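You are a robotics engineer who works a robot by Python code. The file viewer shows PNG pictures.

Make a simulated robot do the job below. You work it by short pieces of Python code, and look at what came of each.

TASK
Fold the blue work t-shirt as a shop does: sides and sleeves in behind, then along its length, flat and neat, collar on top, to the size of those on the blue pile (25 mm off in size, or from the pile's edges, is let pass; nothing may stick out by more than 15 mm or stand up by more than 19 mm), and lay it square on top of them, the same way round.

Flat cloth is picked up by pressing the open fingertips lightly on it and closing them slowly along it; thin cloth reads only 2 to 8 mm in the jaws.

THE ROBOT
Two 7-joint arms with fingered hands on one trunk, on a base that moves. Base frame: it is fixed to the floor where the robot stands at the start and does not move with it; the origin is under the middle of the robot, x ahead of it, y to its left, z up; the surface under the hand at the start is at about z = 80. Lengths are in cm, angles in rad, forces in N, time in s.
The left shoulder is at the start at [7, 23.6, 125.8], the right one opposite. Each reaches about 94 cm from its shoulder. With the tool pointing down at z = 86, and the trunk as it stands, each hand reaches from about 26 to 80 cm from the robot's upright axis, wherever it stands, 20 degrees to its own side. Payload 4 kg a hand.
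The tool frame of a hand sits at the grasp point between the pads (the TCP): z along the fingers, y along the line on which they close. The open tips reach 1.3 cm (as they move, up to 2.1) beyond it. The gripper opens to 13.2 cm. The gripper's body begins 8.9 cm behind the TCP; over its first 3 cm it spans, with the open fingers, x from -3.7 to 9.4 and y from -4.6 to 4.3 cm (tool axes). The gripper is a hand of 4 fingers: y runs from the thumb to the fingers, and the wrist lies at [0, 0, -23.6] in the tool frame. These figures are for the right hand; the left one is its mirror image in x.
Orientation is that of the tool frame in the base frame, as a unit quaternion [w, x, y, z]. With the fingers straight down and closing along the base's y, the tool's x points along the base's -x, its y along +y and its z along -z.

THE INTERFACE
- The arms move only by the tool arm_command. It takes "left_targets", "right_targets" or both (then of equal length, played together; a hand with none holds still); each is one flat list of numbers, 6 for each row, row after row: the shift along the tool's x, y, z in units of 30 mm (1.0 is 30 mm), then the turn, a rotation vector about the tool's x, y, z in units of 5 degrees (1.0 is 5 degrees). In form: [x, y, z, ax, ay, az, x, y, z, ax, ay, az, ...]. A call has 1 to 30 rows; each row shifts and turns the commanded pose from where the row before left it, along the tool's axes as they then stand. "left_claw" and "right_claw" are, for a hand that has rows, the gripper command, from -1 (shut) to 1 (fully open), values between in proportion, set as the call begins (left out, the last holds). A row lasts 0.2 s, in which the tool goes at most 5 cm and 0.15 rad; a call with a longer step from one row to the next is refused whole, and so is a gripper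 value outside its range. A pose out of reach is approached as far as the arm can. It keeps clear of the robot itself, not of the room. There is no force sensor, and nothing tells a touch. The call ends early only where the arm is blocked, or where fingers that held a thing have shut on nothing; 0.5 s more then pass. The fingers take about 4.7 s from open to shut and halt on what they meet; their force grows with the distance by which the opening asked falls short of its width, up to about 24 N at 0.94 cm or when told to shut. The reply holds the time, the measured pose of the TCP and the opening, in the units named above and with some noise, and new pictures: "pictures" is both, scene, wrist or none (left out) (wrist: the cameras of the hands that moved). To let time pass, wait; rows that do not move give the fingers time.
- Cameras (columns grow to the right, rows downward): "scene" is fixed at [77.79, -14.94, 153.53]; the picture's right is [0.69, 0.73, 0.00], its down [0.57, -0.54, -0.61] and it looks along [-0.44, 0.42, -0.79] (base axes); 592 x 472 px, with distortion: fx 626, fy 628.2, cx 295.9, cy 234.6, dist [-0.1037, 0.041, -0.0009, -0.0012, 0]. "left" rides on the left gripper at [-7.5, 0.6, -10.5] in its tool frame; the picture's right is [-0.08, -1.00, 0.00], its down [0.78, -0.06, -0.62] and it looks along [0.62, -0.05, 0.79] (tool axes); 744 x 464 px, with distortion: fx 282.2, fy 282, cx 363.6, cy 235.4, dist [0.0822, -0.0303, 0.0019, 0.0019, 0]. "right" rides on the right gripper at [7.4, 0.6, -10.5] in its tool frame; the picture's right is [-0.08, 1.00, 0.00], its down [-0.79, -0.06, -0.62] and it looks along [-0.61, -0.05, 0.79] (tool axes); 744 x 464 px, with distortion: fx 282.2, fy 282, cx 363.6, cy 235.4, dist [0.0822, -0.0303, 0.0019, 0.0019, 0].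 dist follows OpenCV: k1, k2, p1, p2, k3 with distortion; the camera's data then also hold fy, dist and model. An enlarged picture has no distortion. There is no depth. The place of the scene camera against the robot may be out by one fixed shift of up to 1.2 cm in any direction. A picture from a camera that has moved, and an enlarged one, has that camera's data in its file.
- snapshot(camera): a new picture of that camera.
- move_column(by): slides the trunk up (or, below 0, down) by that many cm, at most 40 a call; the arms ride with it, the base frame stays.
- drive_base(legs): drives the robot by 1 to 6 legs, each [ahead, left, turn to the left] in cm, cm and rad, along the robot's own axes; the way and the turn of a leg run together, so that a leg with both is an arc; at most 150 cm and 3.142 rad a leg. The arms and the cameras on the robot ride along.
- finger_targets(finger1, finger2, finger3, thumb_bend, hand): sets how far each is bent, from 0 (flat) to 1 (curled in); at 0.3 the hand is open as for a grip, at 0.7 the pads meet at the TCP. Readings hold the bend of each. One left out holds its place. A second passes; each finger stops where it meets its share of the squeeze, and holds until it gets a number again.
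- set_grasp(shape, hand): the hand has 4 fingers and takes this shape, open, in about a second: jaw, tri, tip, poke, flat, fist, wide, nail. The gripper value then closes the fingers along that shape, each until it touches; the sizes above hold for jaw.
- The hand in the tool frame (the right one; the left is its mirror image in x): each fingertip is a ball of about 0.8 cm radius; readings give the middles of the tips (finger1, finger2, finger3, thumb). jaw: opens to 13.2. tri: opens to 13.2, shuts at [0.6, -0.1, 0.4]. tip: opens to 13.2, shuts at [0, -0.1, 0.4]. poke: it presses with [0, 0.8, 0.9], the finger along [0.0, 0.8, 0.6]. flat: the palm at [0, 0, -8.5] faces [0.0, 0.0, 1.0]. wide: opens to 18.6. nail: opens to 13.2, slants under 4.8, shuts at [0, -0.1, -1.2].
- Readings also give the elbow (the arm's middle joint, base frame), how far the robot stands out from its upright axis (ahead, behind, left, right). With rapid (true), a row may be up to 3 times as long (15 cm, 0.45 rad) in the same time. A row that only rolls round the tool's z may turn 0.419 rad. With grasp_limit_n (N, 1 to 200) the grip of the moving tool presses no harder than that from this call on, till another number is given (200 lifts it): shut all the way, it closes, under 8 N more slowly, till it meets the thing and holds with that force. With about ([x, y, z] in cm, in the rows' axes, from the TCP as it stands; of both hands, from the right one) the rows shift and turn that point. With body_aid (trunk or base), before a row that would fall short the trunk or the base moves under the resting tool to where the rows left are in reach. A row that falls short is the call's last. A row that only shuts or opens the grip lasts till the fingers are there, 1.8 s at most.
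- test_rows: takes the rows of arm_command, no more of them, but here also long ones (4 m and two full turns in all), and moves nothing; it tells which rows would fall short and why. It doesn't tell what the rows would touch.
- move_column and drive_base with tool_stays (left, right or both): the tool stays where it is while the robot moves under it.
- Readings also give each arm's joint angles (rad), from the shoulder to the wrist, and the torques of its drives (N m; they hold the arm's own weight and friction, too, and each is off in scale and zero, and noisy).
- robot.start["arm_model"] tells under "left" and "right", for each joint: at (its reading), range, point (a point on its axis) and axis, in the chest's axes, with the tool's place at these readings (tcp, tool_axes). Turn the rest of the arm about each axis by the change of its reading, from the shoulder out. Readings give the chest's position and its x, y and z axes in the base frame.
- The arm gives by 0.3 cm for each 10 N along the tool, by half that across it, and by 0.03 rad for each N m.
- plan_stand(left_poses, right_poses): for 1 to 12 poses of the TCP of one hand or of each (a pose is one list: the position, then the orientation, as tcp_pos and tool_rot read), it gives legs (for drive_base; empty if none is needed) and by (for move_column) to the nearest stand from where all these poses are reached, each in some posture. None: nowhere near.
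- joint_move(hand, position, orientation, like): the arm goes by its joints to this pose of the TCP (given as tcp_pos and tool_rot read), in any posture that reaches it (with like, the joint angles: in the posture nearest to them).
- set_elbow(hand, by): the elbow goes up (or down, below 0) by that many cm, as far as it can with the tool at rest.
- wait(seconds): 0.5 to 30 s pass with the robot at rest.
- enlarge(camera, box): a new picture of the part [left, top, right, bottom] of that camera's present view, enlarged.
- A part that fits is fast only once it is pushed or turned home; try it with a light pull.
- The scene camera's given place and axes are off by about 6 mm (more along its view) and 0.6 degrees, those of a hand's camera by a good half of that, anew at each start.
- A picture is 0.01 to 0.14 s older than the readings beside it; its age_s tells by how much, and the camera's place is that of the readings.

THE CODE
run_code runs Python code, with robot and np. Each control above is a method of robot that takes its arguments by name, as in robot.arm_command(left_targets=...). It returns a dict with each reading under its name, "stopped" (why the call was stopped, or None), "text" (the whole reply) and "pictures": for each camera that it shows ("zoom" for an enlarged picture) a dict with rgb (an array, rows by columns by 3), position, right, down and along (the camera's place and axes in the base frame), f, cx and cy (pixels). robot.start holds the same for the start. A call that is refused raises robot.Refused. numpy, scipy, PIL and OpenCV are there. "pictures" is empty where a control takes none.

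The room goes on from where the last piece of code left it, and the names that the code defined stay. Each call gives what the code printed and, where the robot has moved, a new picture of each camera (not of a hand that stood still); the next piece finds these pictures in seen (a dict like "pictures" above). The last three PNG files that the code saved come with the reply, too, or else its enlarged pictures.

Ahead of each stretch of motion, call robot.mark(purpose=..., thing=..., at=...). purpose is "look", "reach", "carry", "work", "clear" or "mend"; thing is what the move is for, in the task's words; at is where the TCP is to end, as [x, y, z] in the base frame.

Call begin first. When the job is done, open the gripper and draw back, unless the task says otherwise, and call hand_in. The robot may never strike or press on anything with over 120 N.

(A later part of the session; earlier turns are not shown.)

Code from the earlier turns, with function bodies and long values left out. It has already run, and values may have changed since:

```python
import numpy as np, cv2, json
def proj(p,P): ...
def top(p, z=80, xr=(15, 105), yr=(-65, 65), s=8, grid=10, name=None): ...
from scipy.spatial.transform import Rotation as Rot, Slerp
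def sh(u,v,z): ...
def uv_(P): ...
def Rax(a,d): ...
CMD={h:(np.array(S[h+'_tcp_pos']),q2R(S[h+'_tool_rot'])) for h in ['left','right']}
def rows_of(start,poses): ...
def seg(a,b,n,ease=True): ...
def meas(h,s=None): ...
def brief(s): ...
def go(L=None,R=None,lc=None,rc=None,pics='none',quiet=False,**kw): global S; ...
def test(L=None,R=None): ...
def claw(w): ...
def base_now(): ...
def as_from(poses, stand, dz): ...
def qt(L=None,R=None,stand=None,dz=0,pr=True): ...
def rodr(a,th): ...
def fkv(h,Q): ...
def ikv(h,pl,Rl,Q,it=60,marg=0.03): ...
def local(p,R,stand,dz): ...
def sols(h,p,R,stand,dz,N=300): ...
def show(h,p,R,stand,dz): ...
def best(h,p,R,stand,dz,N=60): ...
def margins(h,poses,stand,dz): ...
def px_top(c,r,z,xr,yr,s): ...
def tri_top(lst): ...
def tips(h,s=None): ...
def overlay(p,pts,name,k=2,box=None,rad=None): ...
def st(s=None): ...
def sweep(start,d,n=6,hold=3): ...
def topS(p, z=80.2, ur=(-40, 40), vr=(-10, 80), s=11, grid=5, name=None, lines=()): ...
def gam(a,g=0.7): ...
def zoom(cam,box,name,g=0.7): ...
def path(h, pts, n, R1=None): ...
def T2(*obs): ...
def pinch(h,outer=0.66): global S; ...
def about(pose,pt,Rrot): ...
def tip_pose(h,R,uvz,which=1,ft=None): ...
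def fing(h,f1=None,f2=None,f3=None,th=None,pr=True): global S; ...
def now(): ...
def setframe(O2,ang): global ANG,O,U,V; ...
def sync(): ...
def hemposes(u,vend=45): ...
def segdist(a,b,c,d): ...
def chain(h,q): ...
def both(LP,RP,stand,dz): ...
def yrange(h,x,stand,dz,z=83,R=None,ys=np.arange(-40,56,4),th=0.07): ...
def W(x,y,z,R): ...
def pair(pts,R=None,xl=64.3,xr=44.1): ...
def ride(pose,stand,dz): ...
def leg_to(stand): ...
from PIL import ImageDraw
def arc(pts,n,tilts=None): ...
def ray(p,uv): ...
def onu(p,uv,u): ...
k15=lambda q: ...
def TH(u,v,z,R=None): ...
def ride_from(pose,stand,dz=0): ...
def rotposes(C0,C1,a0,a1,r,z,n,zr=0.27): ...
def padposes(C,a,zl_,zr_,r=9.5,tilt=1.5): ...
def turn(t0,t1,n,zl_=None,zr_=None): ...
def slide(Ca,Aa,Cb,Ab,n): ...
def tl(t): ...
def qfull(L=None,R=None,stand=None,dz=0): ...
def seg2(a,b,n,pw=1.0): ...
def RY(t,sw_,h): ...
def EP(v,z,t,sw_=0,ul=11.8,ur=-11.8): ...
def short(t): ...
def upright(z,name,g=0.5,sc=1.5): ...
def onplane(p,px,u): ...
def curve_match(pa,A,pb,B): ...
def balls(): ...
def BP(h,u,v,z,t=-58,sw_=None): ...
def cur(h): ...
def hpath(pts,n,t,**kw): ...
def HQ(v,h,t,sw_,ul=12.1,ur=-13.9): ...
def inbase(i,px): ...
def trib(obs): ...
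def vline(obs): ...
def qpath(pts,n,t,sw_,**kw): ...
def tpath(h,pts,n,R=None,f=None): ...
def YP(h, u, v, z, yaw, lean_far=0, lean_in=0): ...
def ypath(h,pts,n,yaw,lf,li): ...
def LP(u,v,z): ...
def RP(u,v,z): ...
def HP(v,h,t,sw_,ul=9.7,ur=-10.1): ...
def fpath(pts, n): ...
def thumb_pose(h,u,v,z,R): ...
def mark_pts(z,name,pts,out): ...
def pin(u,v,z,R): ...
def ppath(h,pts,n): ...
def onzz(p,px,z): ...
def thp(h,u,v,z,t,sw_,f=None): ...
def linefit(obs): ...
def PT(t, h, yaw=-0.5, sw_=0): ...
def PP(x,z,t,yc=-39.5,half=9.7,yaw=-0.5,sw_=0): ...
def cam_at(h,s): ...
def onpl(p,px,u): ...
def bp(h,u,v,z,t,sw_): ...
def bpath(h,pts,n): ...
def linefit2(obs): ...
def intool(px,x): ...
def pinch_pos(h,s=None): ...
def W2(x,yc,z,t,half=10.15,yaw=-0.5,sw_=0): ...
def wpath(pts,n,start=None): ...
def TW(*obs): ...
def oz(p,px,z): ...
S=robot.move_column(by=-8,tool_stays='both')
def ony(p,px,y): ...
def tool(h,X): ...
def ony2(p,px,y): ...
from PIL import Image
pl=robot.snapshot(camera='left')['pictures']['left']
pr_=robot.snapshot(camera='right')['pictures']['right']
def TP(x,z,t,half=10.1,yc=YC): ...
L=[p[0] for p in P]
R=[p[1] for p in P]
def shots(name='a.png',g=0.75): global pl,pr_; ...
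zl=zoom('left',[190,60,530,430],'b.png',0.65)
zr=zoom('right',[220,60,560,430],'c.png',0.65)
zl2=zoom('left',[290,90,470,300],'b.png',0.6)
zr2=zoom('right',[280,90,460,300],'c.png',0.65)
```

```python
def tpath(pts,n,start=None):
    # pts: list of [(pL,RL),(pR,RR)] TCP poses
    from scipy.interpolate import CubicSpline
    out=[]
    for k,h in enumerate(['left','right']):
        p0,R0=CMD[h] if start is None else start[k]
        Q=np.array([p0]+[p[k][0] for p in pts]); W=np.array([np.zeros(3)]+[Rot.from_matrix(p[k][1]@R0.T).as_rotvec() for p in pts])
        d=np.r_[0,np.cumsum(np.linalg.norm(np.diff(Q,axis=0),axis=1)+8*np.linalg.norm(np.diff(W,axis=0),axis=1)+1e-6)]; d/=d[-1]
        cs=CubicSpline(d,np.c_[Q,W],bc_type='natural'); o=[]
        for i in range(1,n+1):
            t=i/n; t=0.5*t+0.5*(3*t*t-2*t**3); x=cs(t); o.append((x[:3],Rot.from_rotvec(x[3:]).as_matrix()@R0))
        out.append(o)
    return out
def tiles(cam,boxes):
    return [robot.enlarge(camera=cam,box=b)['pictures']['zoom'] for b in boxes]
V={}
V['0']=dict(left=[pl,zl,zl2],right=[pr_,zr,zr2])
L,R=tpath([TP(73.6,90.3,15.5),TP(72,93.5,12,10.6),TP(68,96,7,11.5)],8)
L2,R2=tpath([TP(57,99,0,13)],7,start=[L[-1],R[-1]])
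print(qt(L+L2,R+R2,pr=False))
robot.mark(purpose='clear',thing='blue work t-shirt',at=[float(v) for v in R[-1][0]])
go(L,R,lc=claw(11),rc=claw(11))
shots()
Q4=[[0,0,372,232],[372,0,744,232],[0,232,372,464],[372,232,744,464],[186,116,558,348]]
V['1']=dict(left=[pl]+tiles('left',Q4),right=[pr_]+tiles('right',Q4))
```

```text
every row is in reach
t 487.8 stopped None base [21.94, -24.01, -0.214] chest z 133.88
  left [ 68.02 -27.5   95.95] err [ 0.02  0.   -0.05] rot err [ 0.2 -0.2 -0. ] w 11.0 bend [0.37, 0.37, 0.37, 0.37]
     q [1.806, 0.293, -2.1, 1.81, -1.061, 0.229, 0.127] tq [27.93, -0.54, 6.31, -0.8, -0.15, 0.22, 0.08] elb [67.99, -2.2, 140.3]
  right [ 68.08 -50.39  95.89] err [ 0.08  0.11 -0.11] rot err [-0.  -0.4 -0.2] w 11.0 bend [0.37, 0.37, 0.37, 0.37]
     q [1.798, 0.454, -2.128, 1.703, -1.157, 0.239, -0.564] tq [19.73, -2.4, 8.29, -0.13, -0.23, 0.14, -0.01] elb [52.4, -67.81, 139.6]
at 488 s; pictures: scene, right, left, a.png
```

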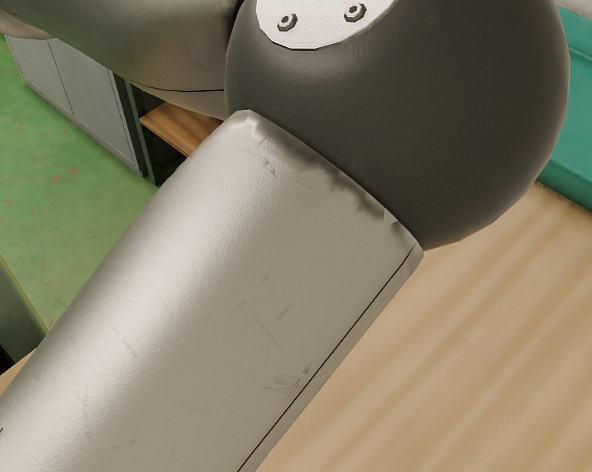

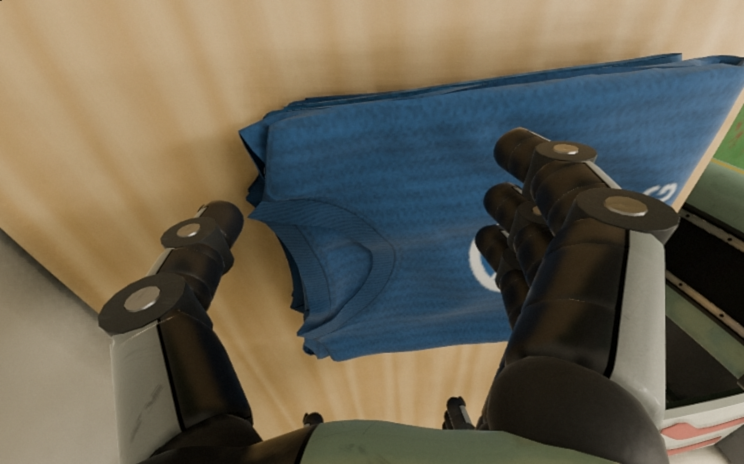

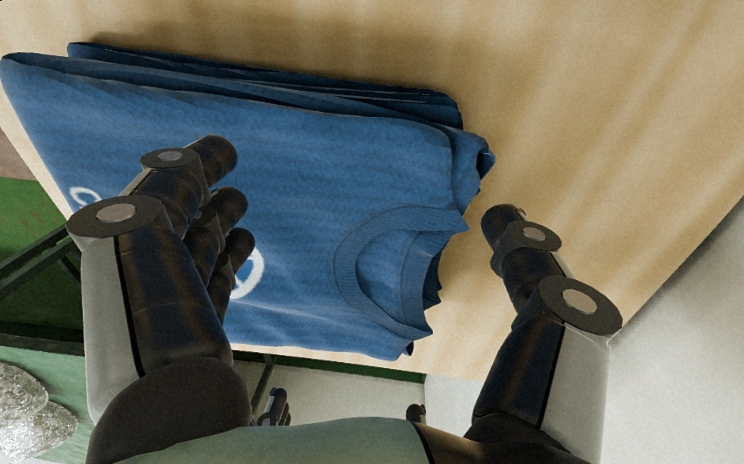

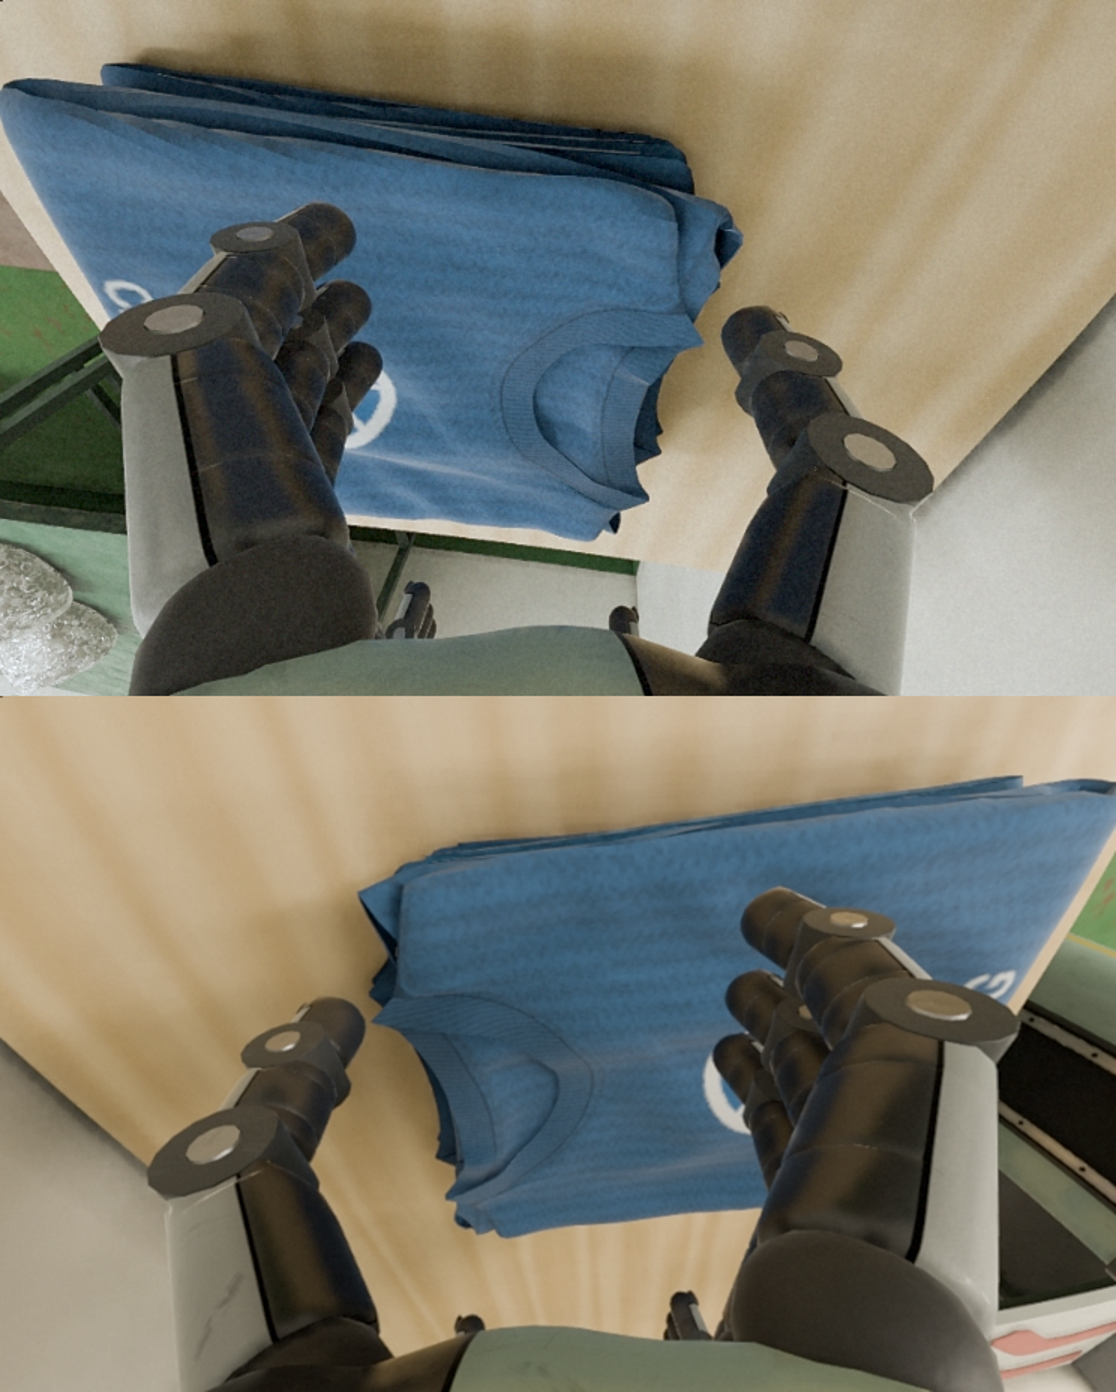

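```python
zl=zoom('left',[300,70,560,380],'b.png',0.6); zr=zoom('right',[190,70,450,380],'c.png',0.65)
a=top(pl,87,(34,82),(-58,-20),16,2); b=top(pr_,87,(34,82),(-58,-20),16,2)
Image.fromarray(gam(np.hstack([a,b]),0.7)).save('a.png')
```

```text
at 488 s; pictures: b.png, c.png, a.png
```

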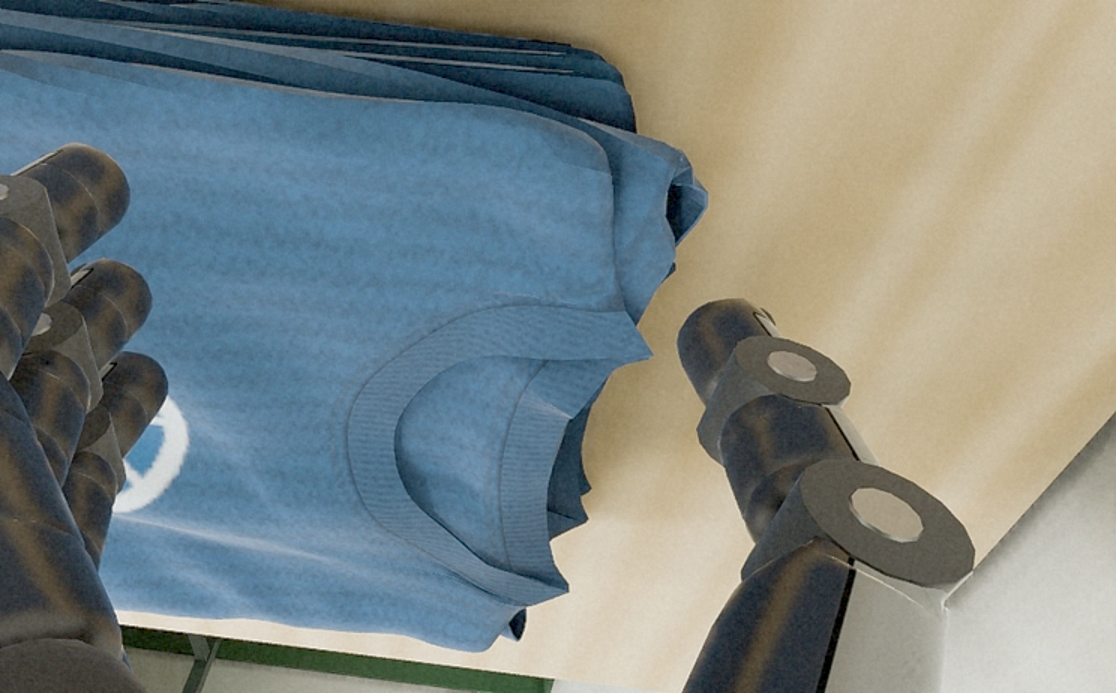

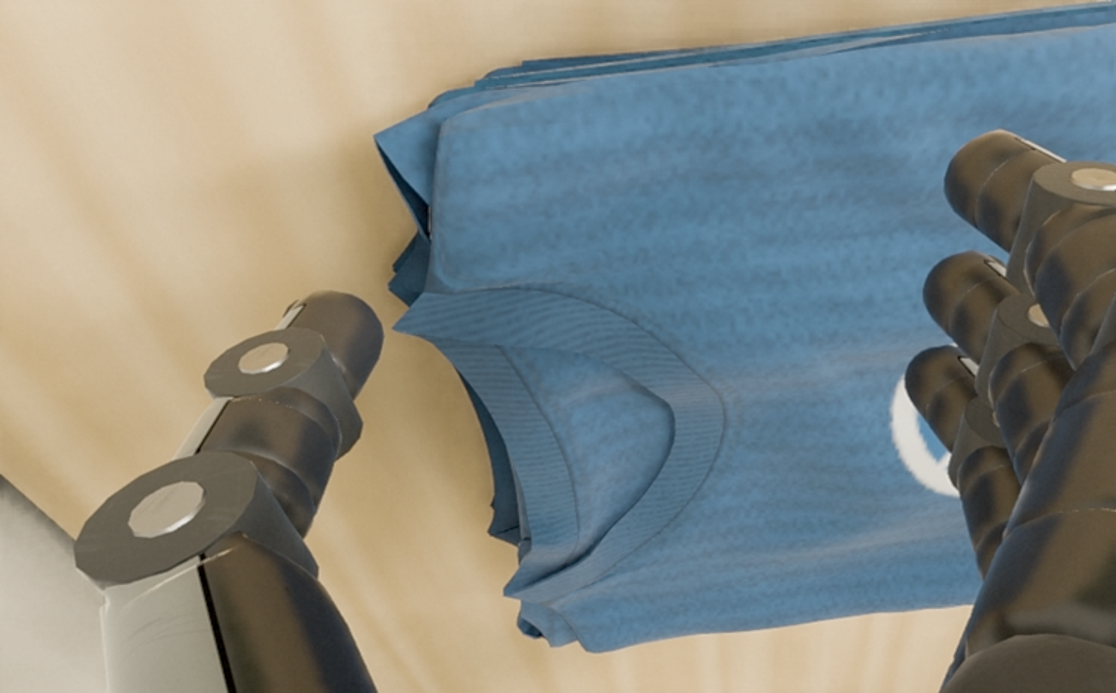

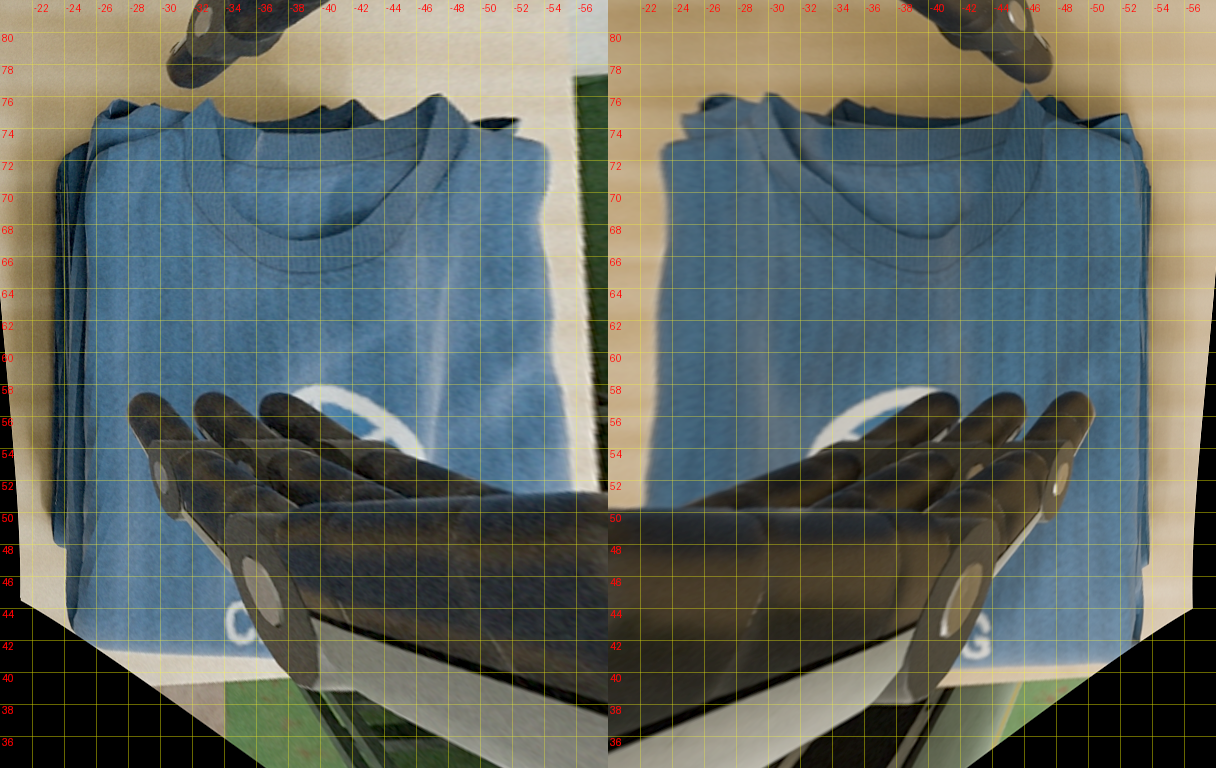

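```python
print('L collar tip',TW((zl,(653,356)),(zr,(502,591))))
print('R collar tip',TW((zl,(570,592)),(zr,(391,328))))
print('L collar/shoulder junction',TW((zl,(625,312)),(zr,(547,604))))
print('R collar/shoulder junction',TW((zl,(522,606)),(zr,(424,292))))
print('L shoulder corner',TW((zl,(610,170)),(zr,(579,641))))
print('R shoulder corner',TW((zl,(500,634)),(zr,(441,124))))
print('R hem corner',TW((zl,(519,641)),(zr,(373,135))))
print('L hem corner',TW((zl,(683,151)),(zr,(550,647))))
print('L hem low corner',TW((zl,(708,195)),(zr,(520,632))))
print('pile R tip',TW((zl,(588,519)),(zr,(388,287))))
print('pile2 R tip',TW((zl,(592,490)),(zr,(391,266))))
z3=zoom('left',[405,100,505,200],'b.png',0.55); z4=zoom('right',[225,100,325,200],'c.png',0.6); z5=zoom('right',[290,315,350,370],'a.png',0.6)
```

```text
L collar tip (array([ 75.58, -32.24,  88.32]), array([0.13, 0.13]))
R collar tip (array([ 76.09, -46.56,  87.74]), array([0.09, 0.09]))
L collar/shoulder junction (array([ 73.99, -30.65,  88.37]), array([0.08, 0.08]))
R collar/shoulder junction (array([ 74.3 , -47.93,  88.04]), array([0.35, 0.35]))
L shoulder corner (array([ 72.78, -26.42,  87.95]), array([0.24, 0.24]))
R shoulder corner (array([ 73.32, -52.46,  86.78]), array([0.3, 0.3]))
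R hem corner (array([ 74.76, -52.5 ,  87.09]), array([0.11, 0.11]))
L hem corner (array([ 74.54, -25.75,  87.66]), array([0.12, 0.12]))
L hem low corner (array([ 75.83, -27.03,  87.3 ]), array([0.18, 0.18]))
pile R tip (array([ 77.2 , -45.92,  83.66]), array([0.13, 0.13]))
pile2 R tip (array([ 77.55, -45.8 ,  81.68]), array([0.1, 0.1]))
at 488 s; pictures: b.png, c.png, a.png
```

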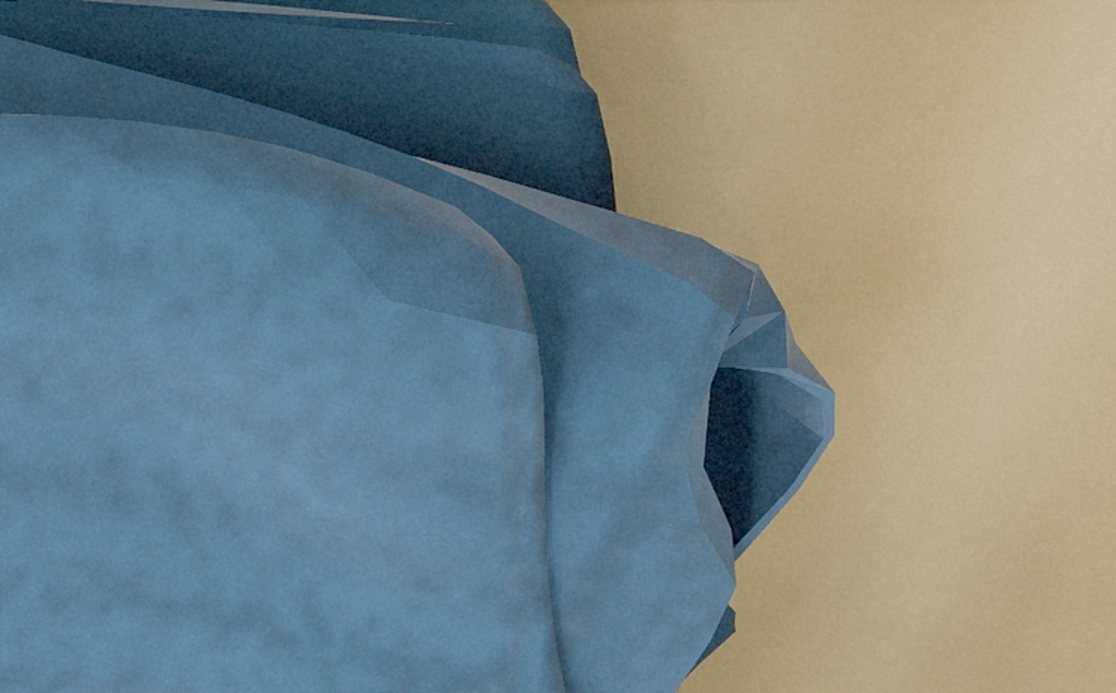

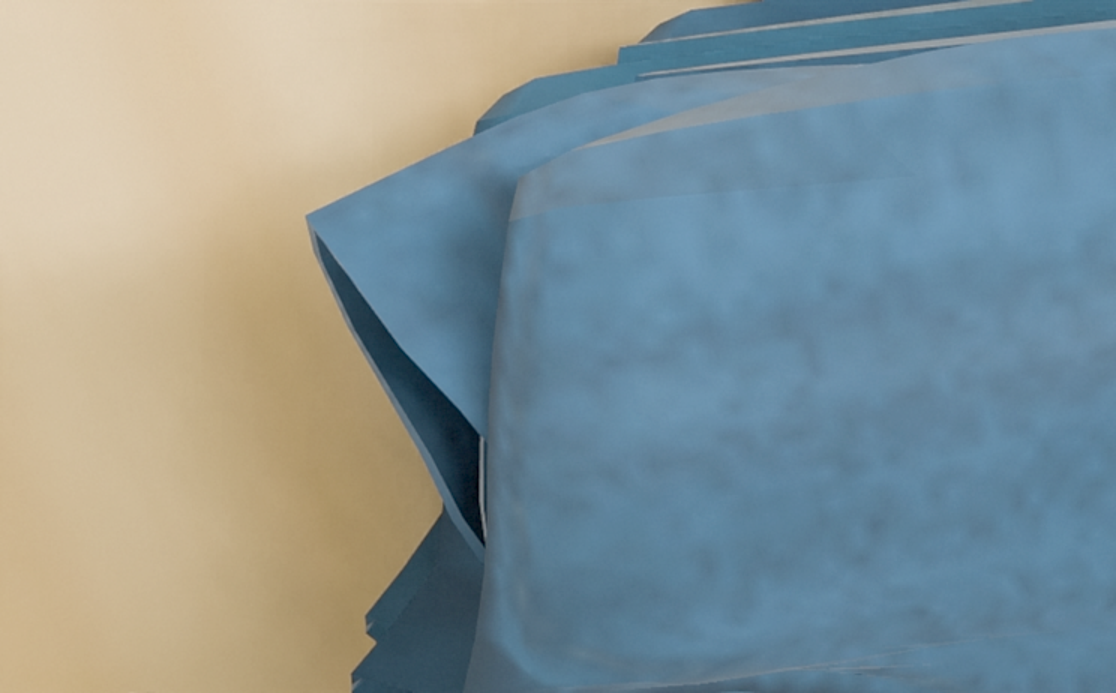

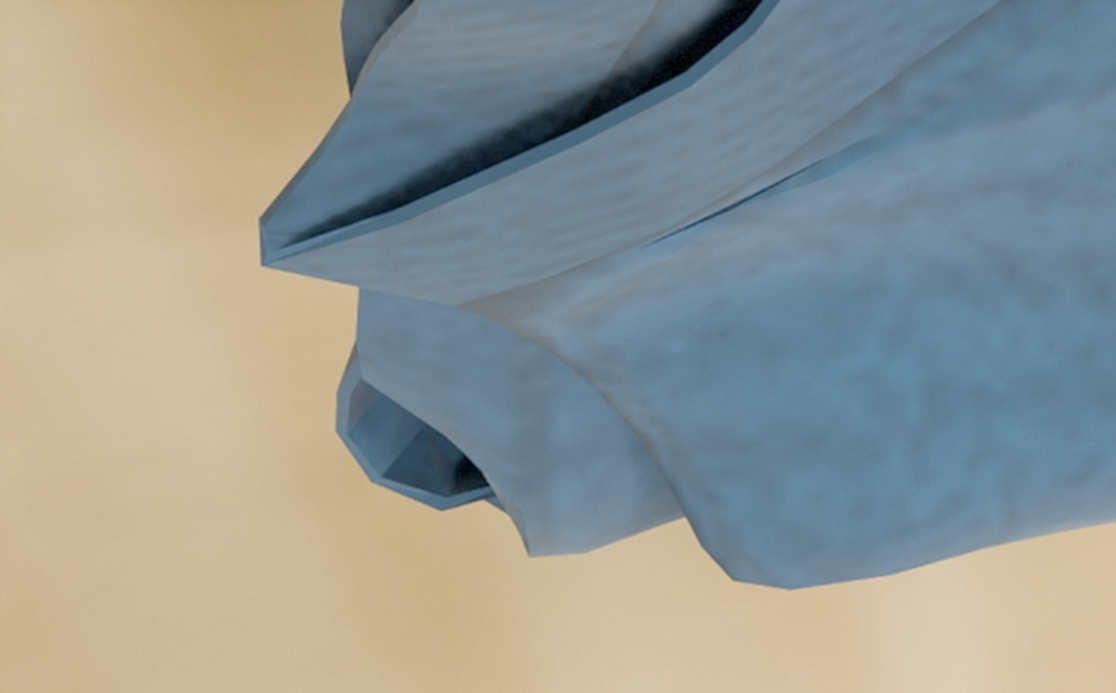

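```python
V['1']['left']+= [zl,z3]; V['1']['right']+=[zr,z4,z5]
L,R=tpath([TP(52,98,0,15)],8)
print(qt(L,R,pr=False))
robot.mark(purpose='clear',thing='blue work t-shirt',at=[float(v) for v in R[-1][0]])
go(L,R,lc=1,rc=1)
shots()
V['2']=dict(left=[pl]+tiles('left',Q4),right=[pr_]+tiles('right',Q4))
```

```text
every row is in reach
t 490.5 stopped None base [21.94, -24.01, -0.214] chest z 133.78
  left [ 51.99 -24.09  98.01] err [-0.01 -0.09  0.01] rot err [0.  0.2 0.1] w 13.19 bend [0.3, 0.3, 0.3, 0.3]
     q [1.838, 0.241, -2.0, 2.41, -1.133, -0.087, 0.737] tq [20.87, 0.79, 4.65, 0.65, -0.07, 0.1, -0.05] elb [67.71, -4.09, 141.59]
  right [ 51.98 -53.89  97.87] err [-0.02  0.11 -0.13] rot err [0. 0. 0.] w 13.19 bend [0.3, 0.3, 0.3, 0.29]
     q [1.911, 0.867, -2.168, 2.4, -1.185, -0.094, -0.332] tq [13.95, -4.47, 7.14, 2.11, -0.06, -0.11, 0.09] elb [41.8, -77.69, 140.3]
at 490 s; pictures: scene, right, left, a.png
```

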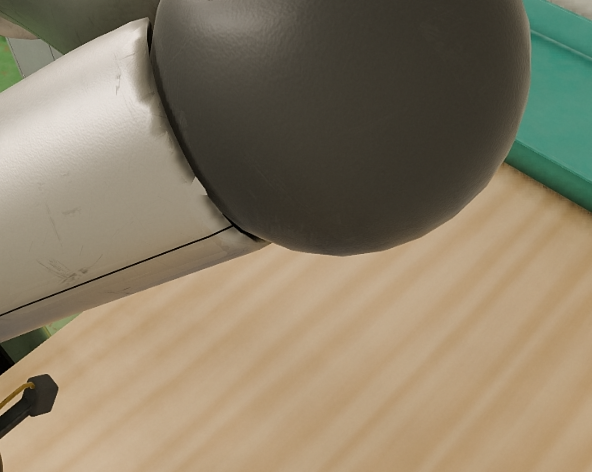

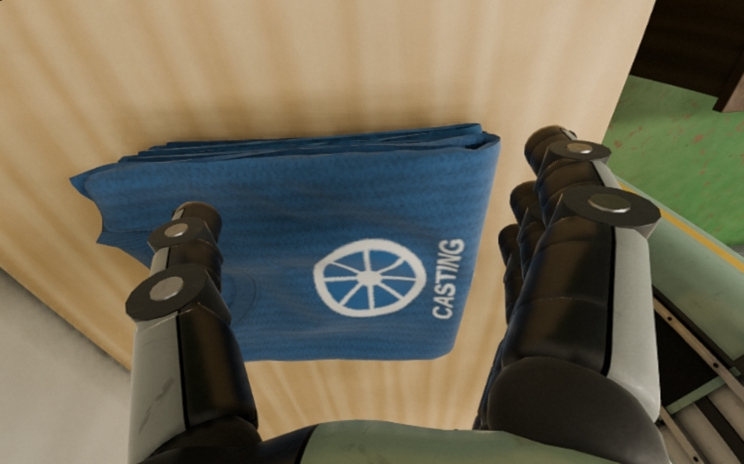

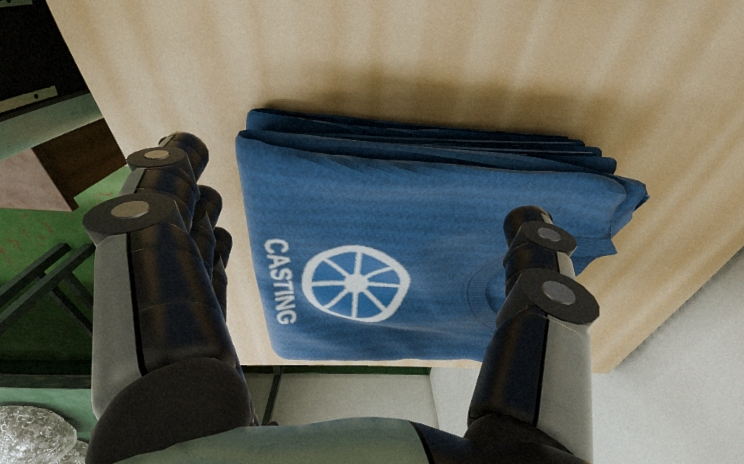

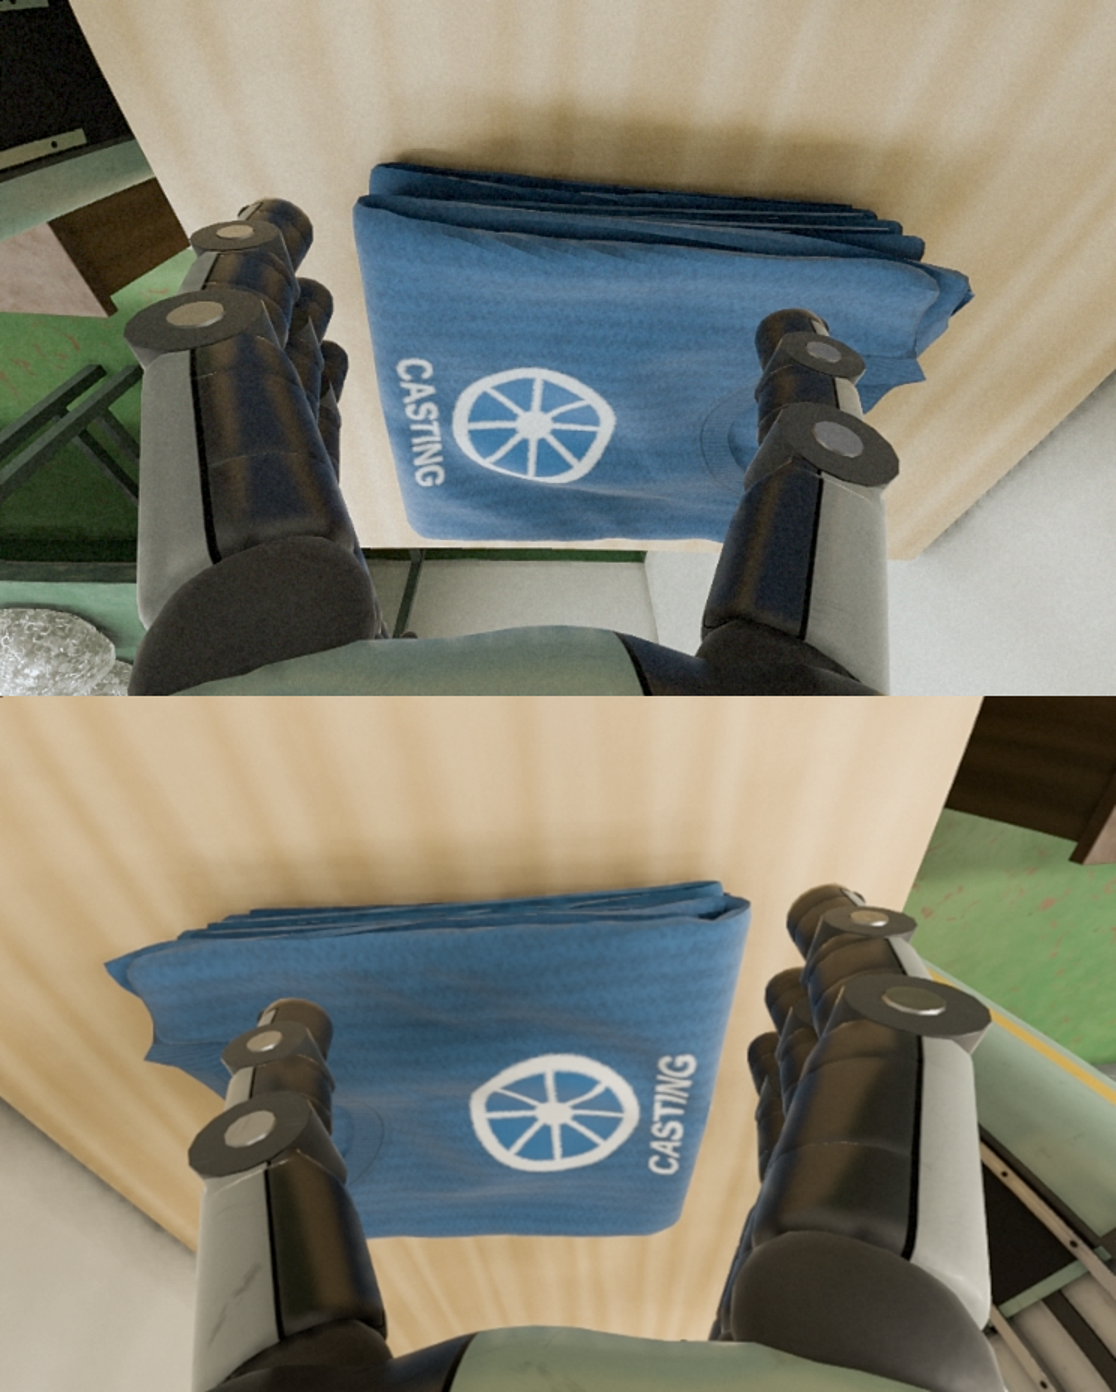

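```python
zl=zoom('left',[215,90,535,370],'b.png',0.6); zr=zoom('right',[215,100,535,380],'c.png',0.65)
V['2']['left'].append(zl); V['2']['right'].append(zr)
a=top(pl,87,(34,82),(-58,-20),16,2); b=top(pr_,87,(34,82),(-58,-20),16,2)
Image.fromarray(gam(np.hstack([a,b]),0.7)).save('a.png')
```

```text
at 490 s; pictures: b.png, c.png, a.png
```

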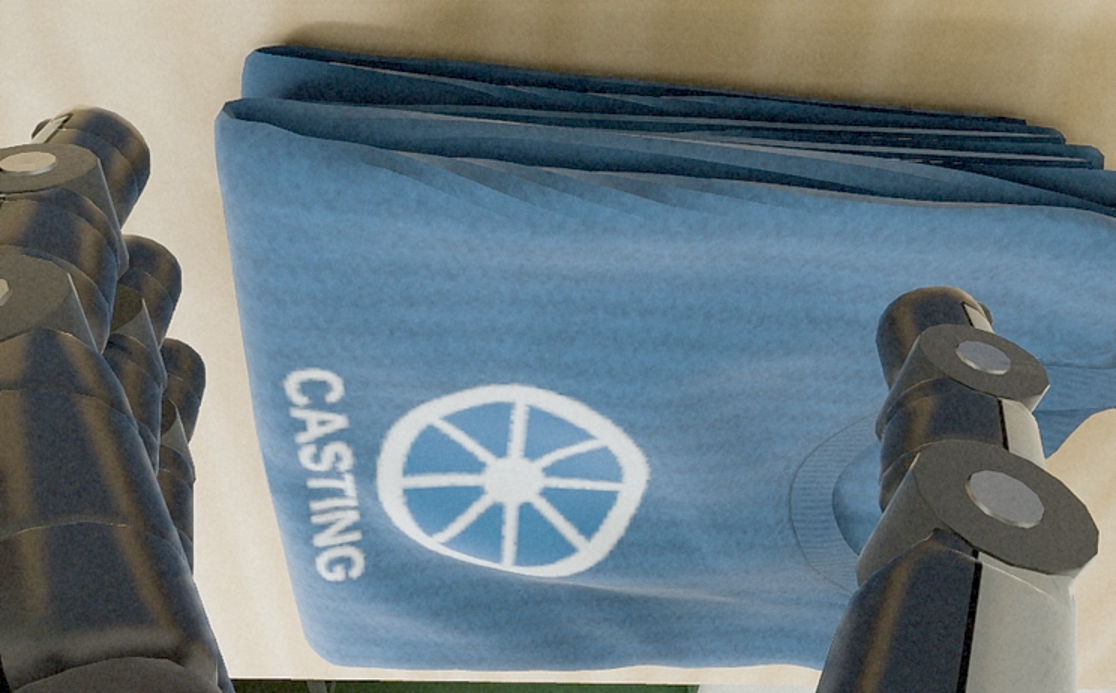

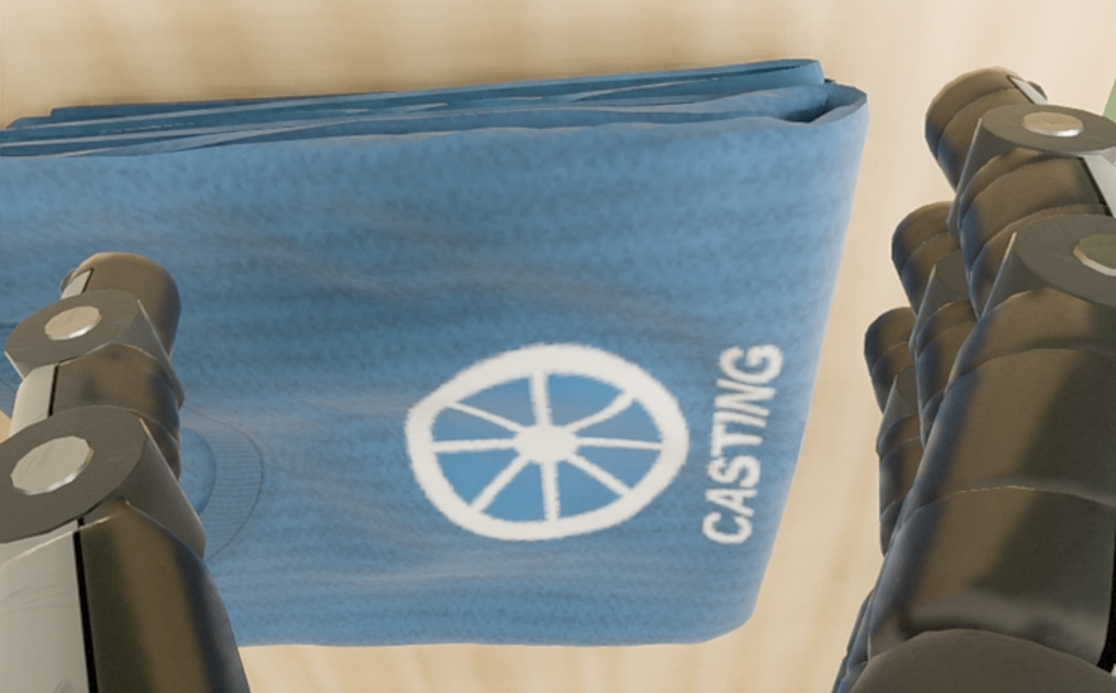

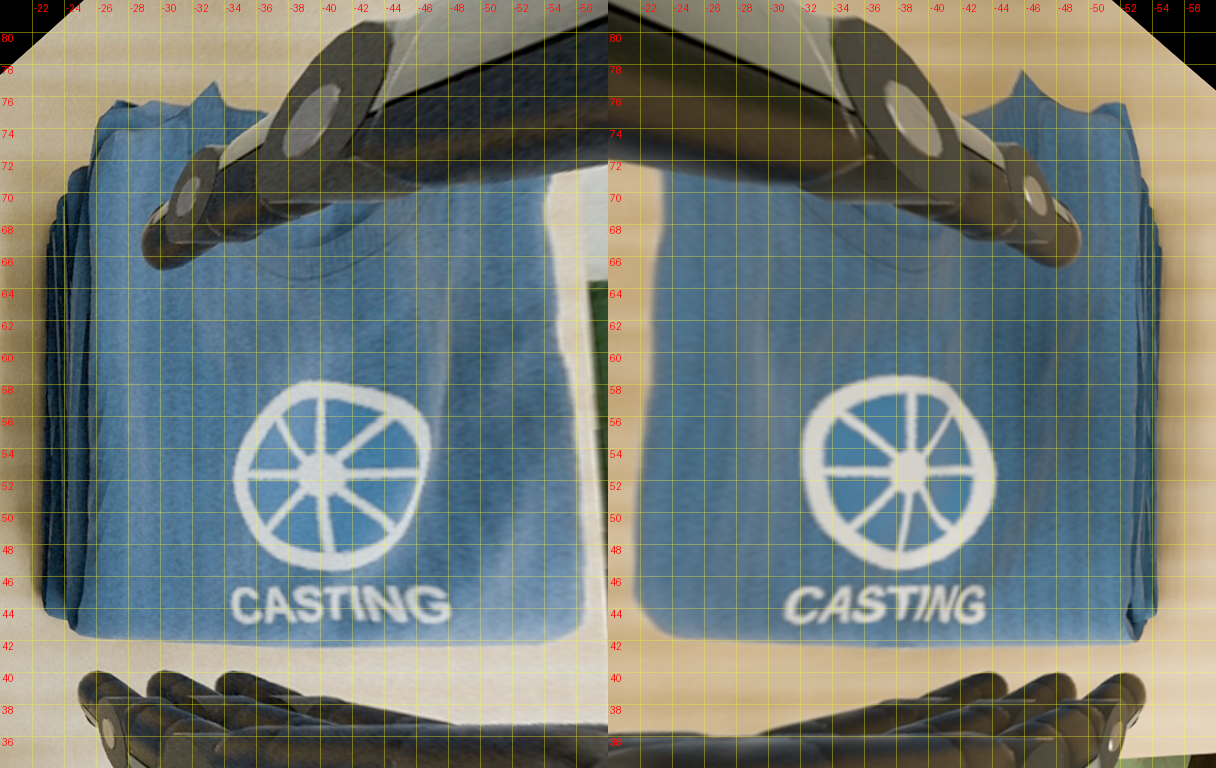

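```python
from scipy import ndimage as ndi
def mosaic(ps,z,xr,yr,s):
    W=int((yr[1]-yr[0])*s);H=int((xr[1]-xr[0])*s)
    yy=yr[1]-(np.arange(W)+.5)/s; xx=xr[1]-(np.arange(H)+.5)/s
    Y,X=np.meshgrid(yy,xx); P=np.stack([X,Y,np.full_like(X,z)],-1)
    out=np.full((H,W),np.nan,np.float32)
    for p in ps:
        if '_g' not in p:
            g=np.log(p['rgb'].astype(np.float32).mean(-1)+8); p['_g']=g
            c=p['rgb'].astype(np.float32); c=cv2.GaussianBlur(c,(0,0),2)
            p['_m']=(((c[...,2]>c[...,0]*1.35)&(c[...,2]>45))|((c.min(-1)>120)&(c[...,2]>0.9*c[...,0]))).astype(np.float32)
        uv=proj(p,P).astype(np.float32); h,w=p['_g'].shape
        ok=(uv[...,0]>2)&(uv[...,0]<w-3)&(uv[...,1]>2)&(uv[...,1]<h-3)
        im=cv2.remap(p['_g'],uv[...,0],uv[...,1],cv2.INTER_LINEAR); m=cv2.remap(p['_m'],uv[...,0],uv[...,1],cv2.INTER_LINEAR)>0.5
        out[ok&m]=im[ok&m]
    return out
def bp(im,s,lo=0.08,hi=0.5):
    m=np.isfinite(im).astype(np.float32); a=np.nan_to_num(im)
    f=lambda sg: cv2.GaussianBlur(a,(0,0),sg*s)/(cv2.GaussianBlur(m,(0,0),sg*s)+1e-6)
    d=(f(lo)-f(hi))*m
    n=np.sqrt(cv2.GaussianBlur(d*d,(0,0),0.6*s)/(cv2.GaussianBlur(m,(0,0),0.6*s)+1e-6)+1e-6)
    return d/n,m
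def sweep(A,B,xr,yr,zs,s=10,win=0.9,dxs=(0,)):
    C=[]
    for z in zs:
        a,ma=bp(mosaic(A,z,xr,yr,s),s); b,mb=bp(mosaic(B,z,xr,yr,s),s); cc=[]
        for dx in dxs:
            b_=np.roll(b,dx,0); m=ma*np.roll(mb,dx,0); G=lambda v: cv2.GaussianBlur(v,(0,0),win*s)
            c=G(a*b_*m)/np.sqrt(G(a*a*m)*G(b_*b_*m)+1e-6); c[G(m)<0.5]=0; cc.append(c)
        C.append(cc)
    return np.array(C)
xr=(40,78); yr=(-55,-23); zs=np.arange(84.5,90.5,0.1)
import time; t0=time.time()
C2=sweep([V['2']['left'][0],V['2']['left'][-1]],[V['2']['right'][0],V['2']['right'][-1]],xr,yr,zs,dxs=(-4,-3,-2,-1,0,1,2,3,4))
print(time.time()-t0, C2.max(0).mean((1,2)).round(3))
for nm,p,q in [('L pile corner',zl,(243,65)),('L pile corner up',zl,(241,92)),('L mine',zl,(216,125)),('R pile',zr,(820,64)),('R pile2',zr,(833,82)),('R mine',zr,(867,97))]:
    print(nm,[oz(p,q,z) for z in (81,83,85.5,87)])
```

```text
10.704125881195068 [0.25 0.26 0.28 0.3  0.32 0.33 0.32 0.31 0.29]
L pile corner [[41.21, -25.11, 81.0], [41.95, -24.5, 83.0], [42.88, -23.73, 85.5], [43.44, -23.27, 87.0]]
L pile corner up [[40.97, -26.11, 81.0], [41.73, -25.43, 83.0], [42.68, -24.57, 85.5], [43.25, -24.05, 87.0]]
L mine [[39.78, -27.48, 81.0], [40.63, -26.69, 83.0], [41.69, -25.71, 85.5], [42.32, -25.12, 87.0]]
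R pile [[41.2, -52.09, 81.0], [41.95, -52.77, 83.0], [42.88, -53.62, 85.5], [43.44, -54.13, 87.0]]
R pile2 [[40.59, -51.37, 81.0], [41.38, -52.1, 83.0], [42.37, -53.02, 85.5], [42.97, -53.57, 87.0]]
R mine [[39.17, -50.69, 81.0], [40.07, -51.47, 83.0], [41.19, -52.44, 85.5], [41.86, -53.03, 87.0]]
at 490 s; pictures: none, as the robot has not moved
```

```python
def hmap(C,zs,name,sm=4,lo=86,hi=89.5,thr=0.25):
    c=ndi.gaussian_filter(C,(0.7,sm,sm)); Z=zs[c.argmax(0)]; q=c.max(0)
    im=cv2.applyColorMap(np.clip((Z-lo)/(hi-lo)*255,0,255).astype(np.uint8),cv2.COLORMAP_TURBO)[...,::-1].copy(); im[q<thr]=40
    I=Image.fromarray(im).resize((im.shape[1]*3,im.shape[0]*3),Image.NEAREST); d=ImageDraw.Draw(I)
    for x in np.arange(np.ceil(xr[0])+1,xr[1],2):
        for y in np.arange(np.ceil(yr[0])+1,yr[1],2):
            r=int((xr[1]-x)*10); cc=int((yr[1]-y)*10)
            if q[r,cc]>=thr: d.text((cc*3-10,r*3-5),'%.1f'%Z[r,cc],fill=(0,0,0))
        d.text((0,(xr[1]-x)*30-5),'%g'%x,fill=(255,255,255))
    for y in np.arange(np.ceil(yr[0])+1,yr[1],2): d.text(((yr[1]-y)*30-10,0),'%g'%y,fill=(255,255,255))
    I.save(name); return Z,q
Z2,q2=hmap(C2[:,3:8].max(1),zs,'a.png',thr=0.3)
C1=sweep([V['1']['left'][0],V['1']['left'][-2]],[V['1']['right'][0],V['1']['right'][-3]],xr,yr,zs,dxs=(-4,-3,-2,-1,0,1,2,3,4))
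print(C1.max(0).mean((1,2)).round(3))
Z1,q1=hmap(C1[:,3:8].max(1),zs,'b.png',thr=0.3)
```

```text
[0.17 0.17 0.18 0.19 0.19 0.19 0.19 0.18 0.17]
at 490 s; pictures: a.png, b.png
```

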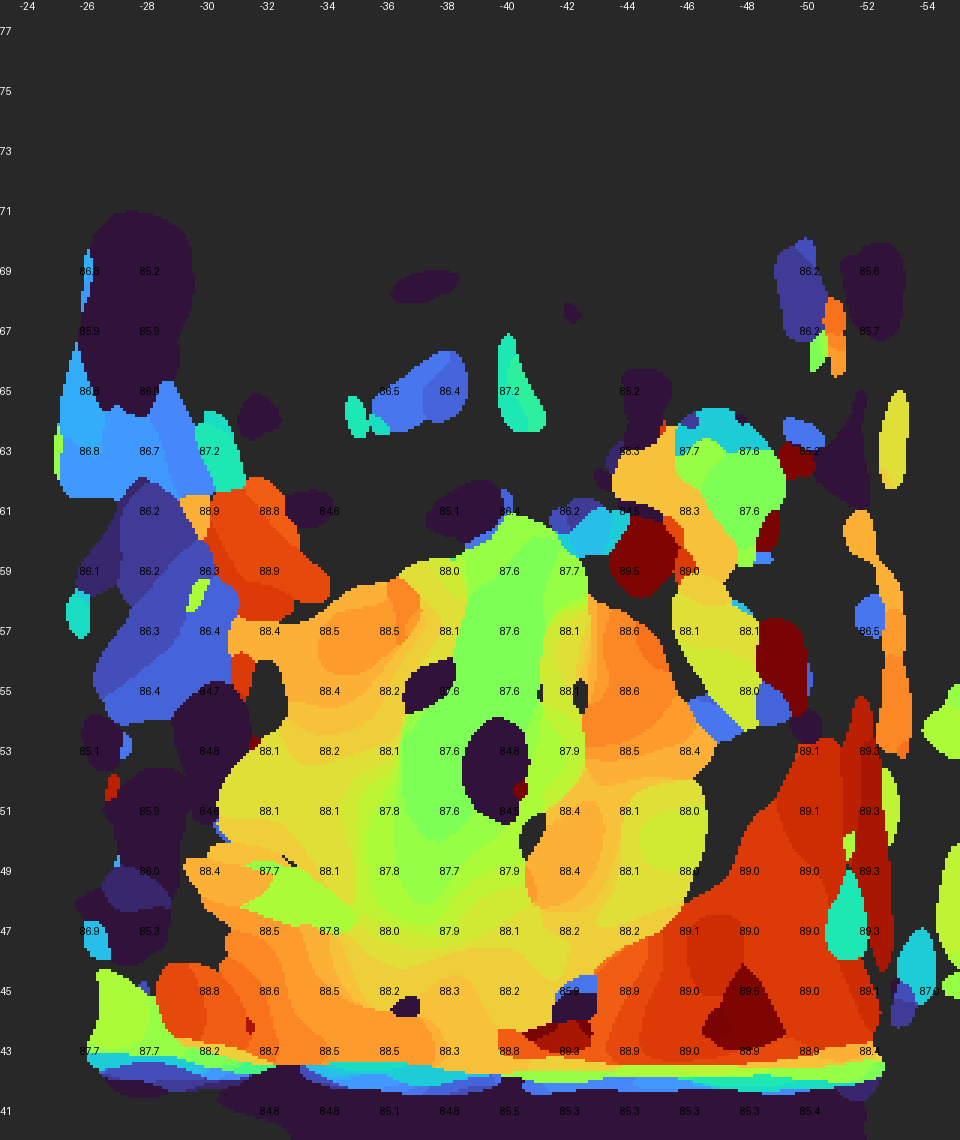

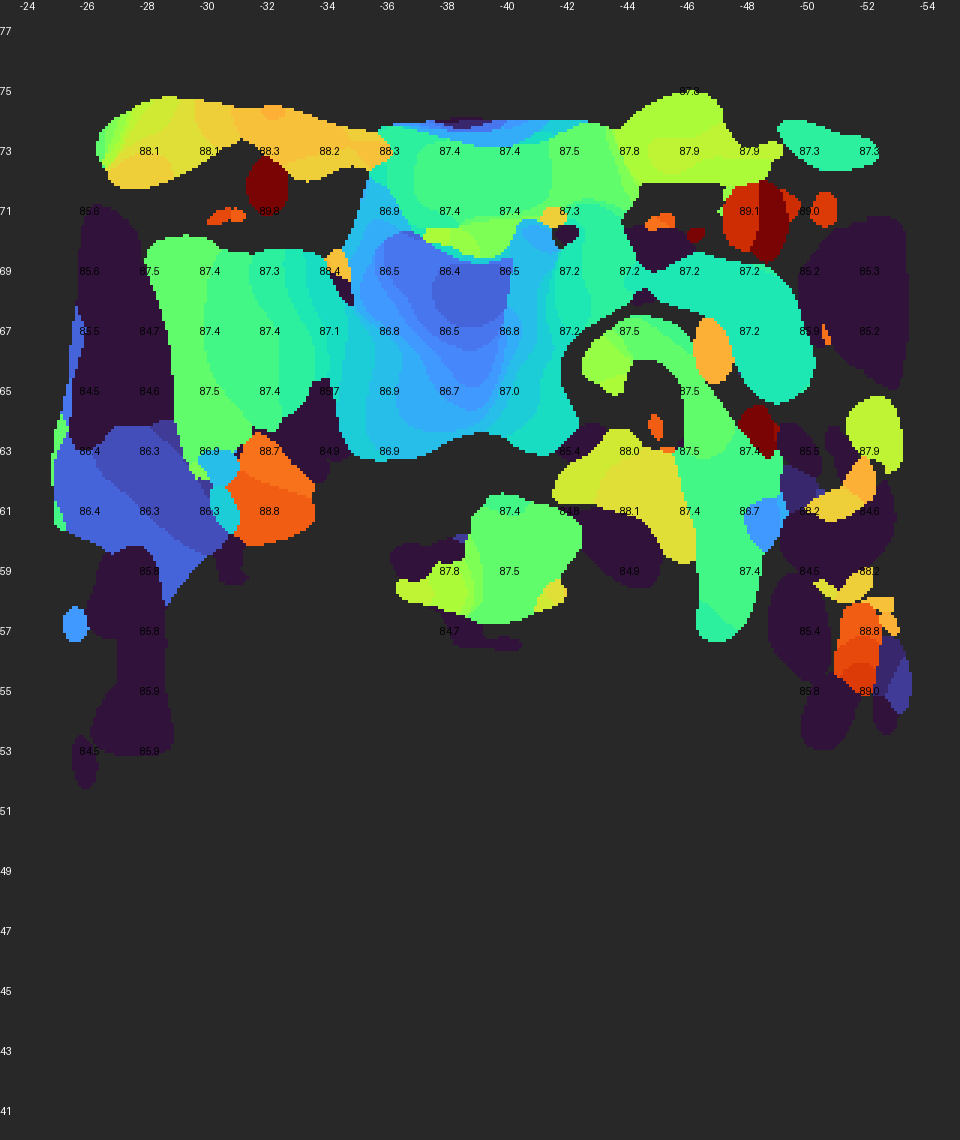

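```python
FT=np.array([0,7.4,0.5])
def FP(xl,zl_,xr_=None,zr_=None,t=8,yl=-29.0,yr_=-49.3):
    # pose by the middle fingertip's centre
    xr_=xl if xr_ is None else xr_; zr_=zl_ if zr_ is None else zr_
    out=[]
    for h,x,y,z in [('left',xl,yl,zl_),('right',xr_,yr_,zr_)]:
        R=PT(t,h,0,0); out.append((np.array([x,y,z])-R@FT,R))
    return out
print(S['left_fingertips'])
L,R=tpath([FP(62,96,t=4,yl=-26.8,yr_=-51.4),FP(70.6,92,71,92),FP(71.3,89,71.7,88.8),FP(71.3,87.0,71.7,86.8)],18)
ex=FP(73.5,86.5,73.7,86.5)
print(qt(L+[ex[0]],R+[ex[1]],pr=False))
print(np.array([p+Rm@FT for p,Rm in L]).round(1).tolist())
```

```text
[[-2.27, 7.43, 0.49], [-0.02, 7.33, 0.57], [2.33, 7.39, 0.56], [0.03, -7.62, 0.39]]
every row is in reach
[[45.6, -24.1, 97.4], [46.9, -24.3, 97.4], [48.4, -24.4, 97.3], [50.1, -24.6, 97.1], [51.9, -24.9, 97.0], [54.0, -25.2, 96.8], [56.1, -25.6, 96.6], [58.3, -26.0, 96.4], [60.6, -26.5, 96.2], [63.0, -27.1, 95.9], [65.3, -27.7, 95.5], [67.3, -28.2, 94.9], [69.0, -28.7, 93.9], [70.2, -28.9, 92.7], [70.9, -29.0, 91.1], [71.3, -29.0, 89.5], [71.3, -29.0, 88.1], [71.3, -29.0, 87.0]]
at 490 s; pictures: scene
```

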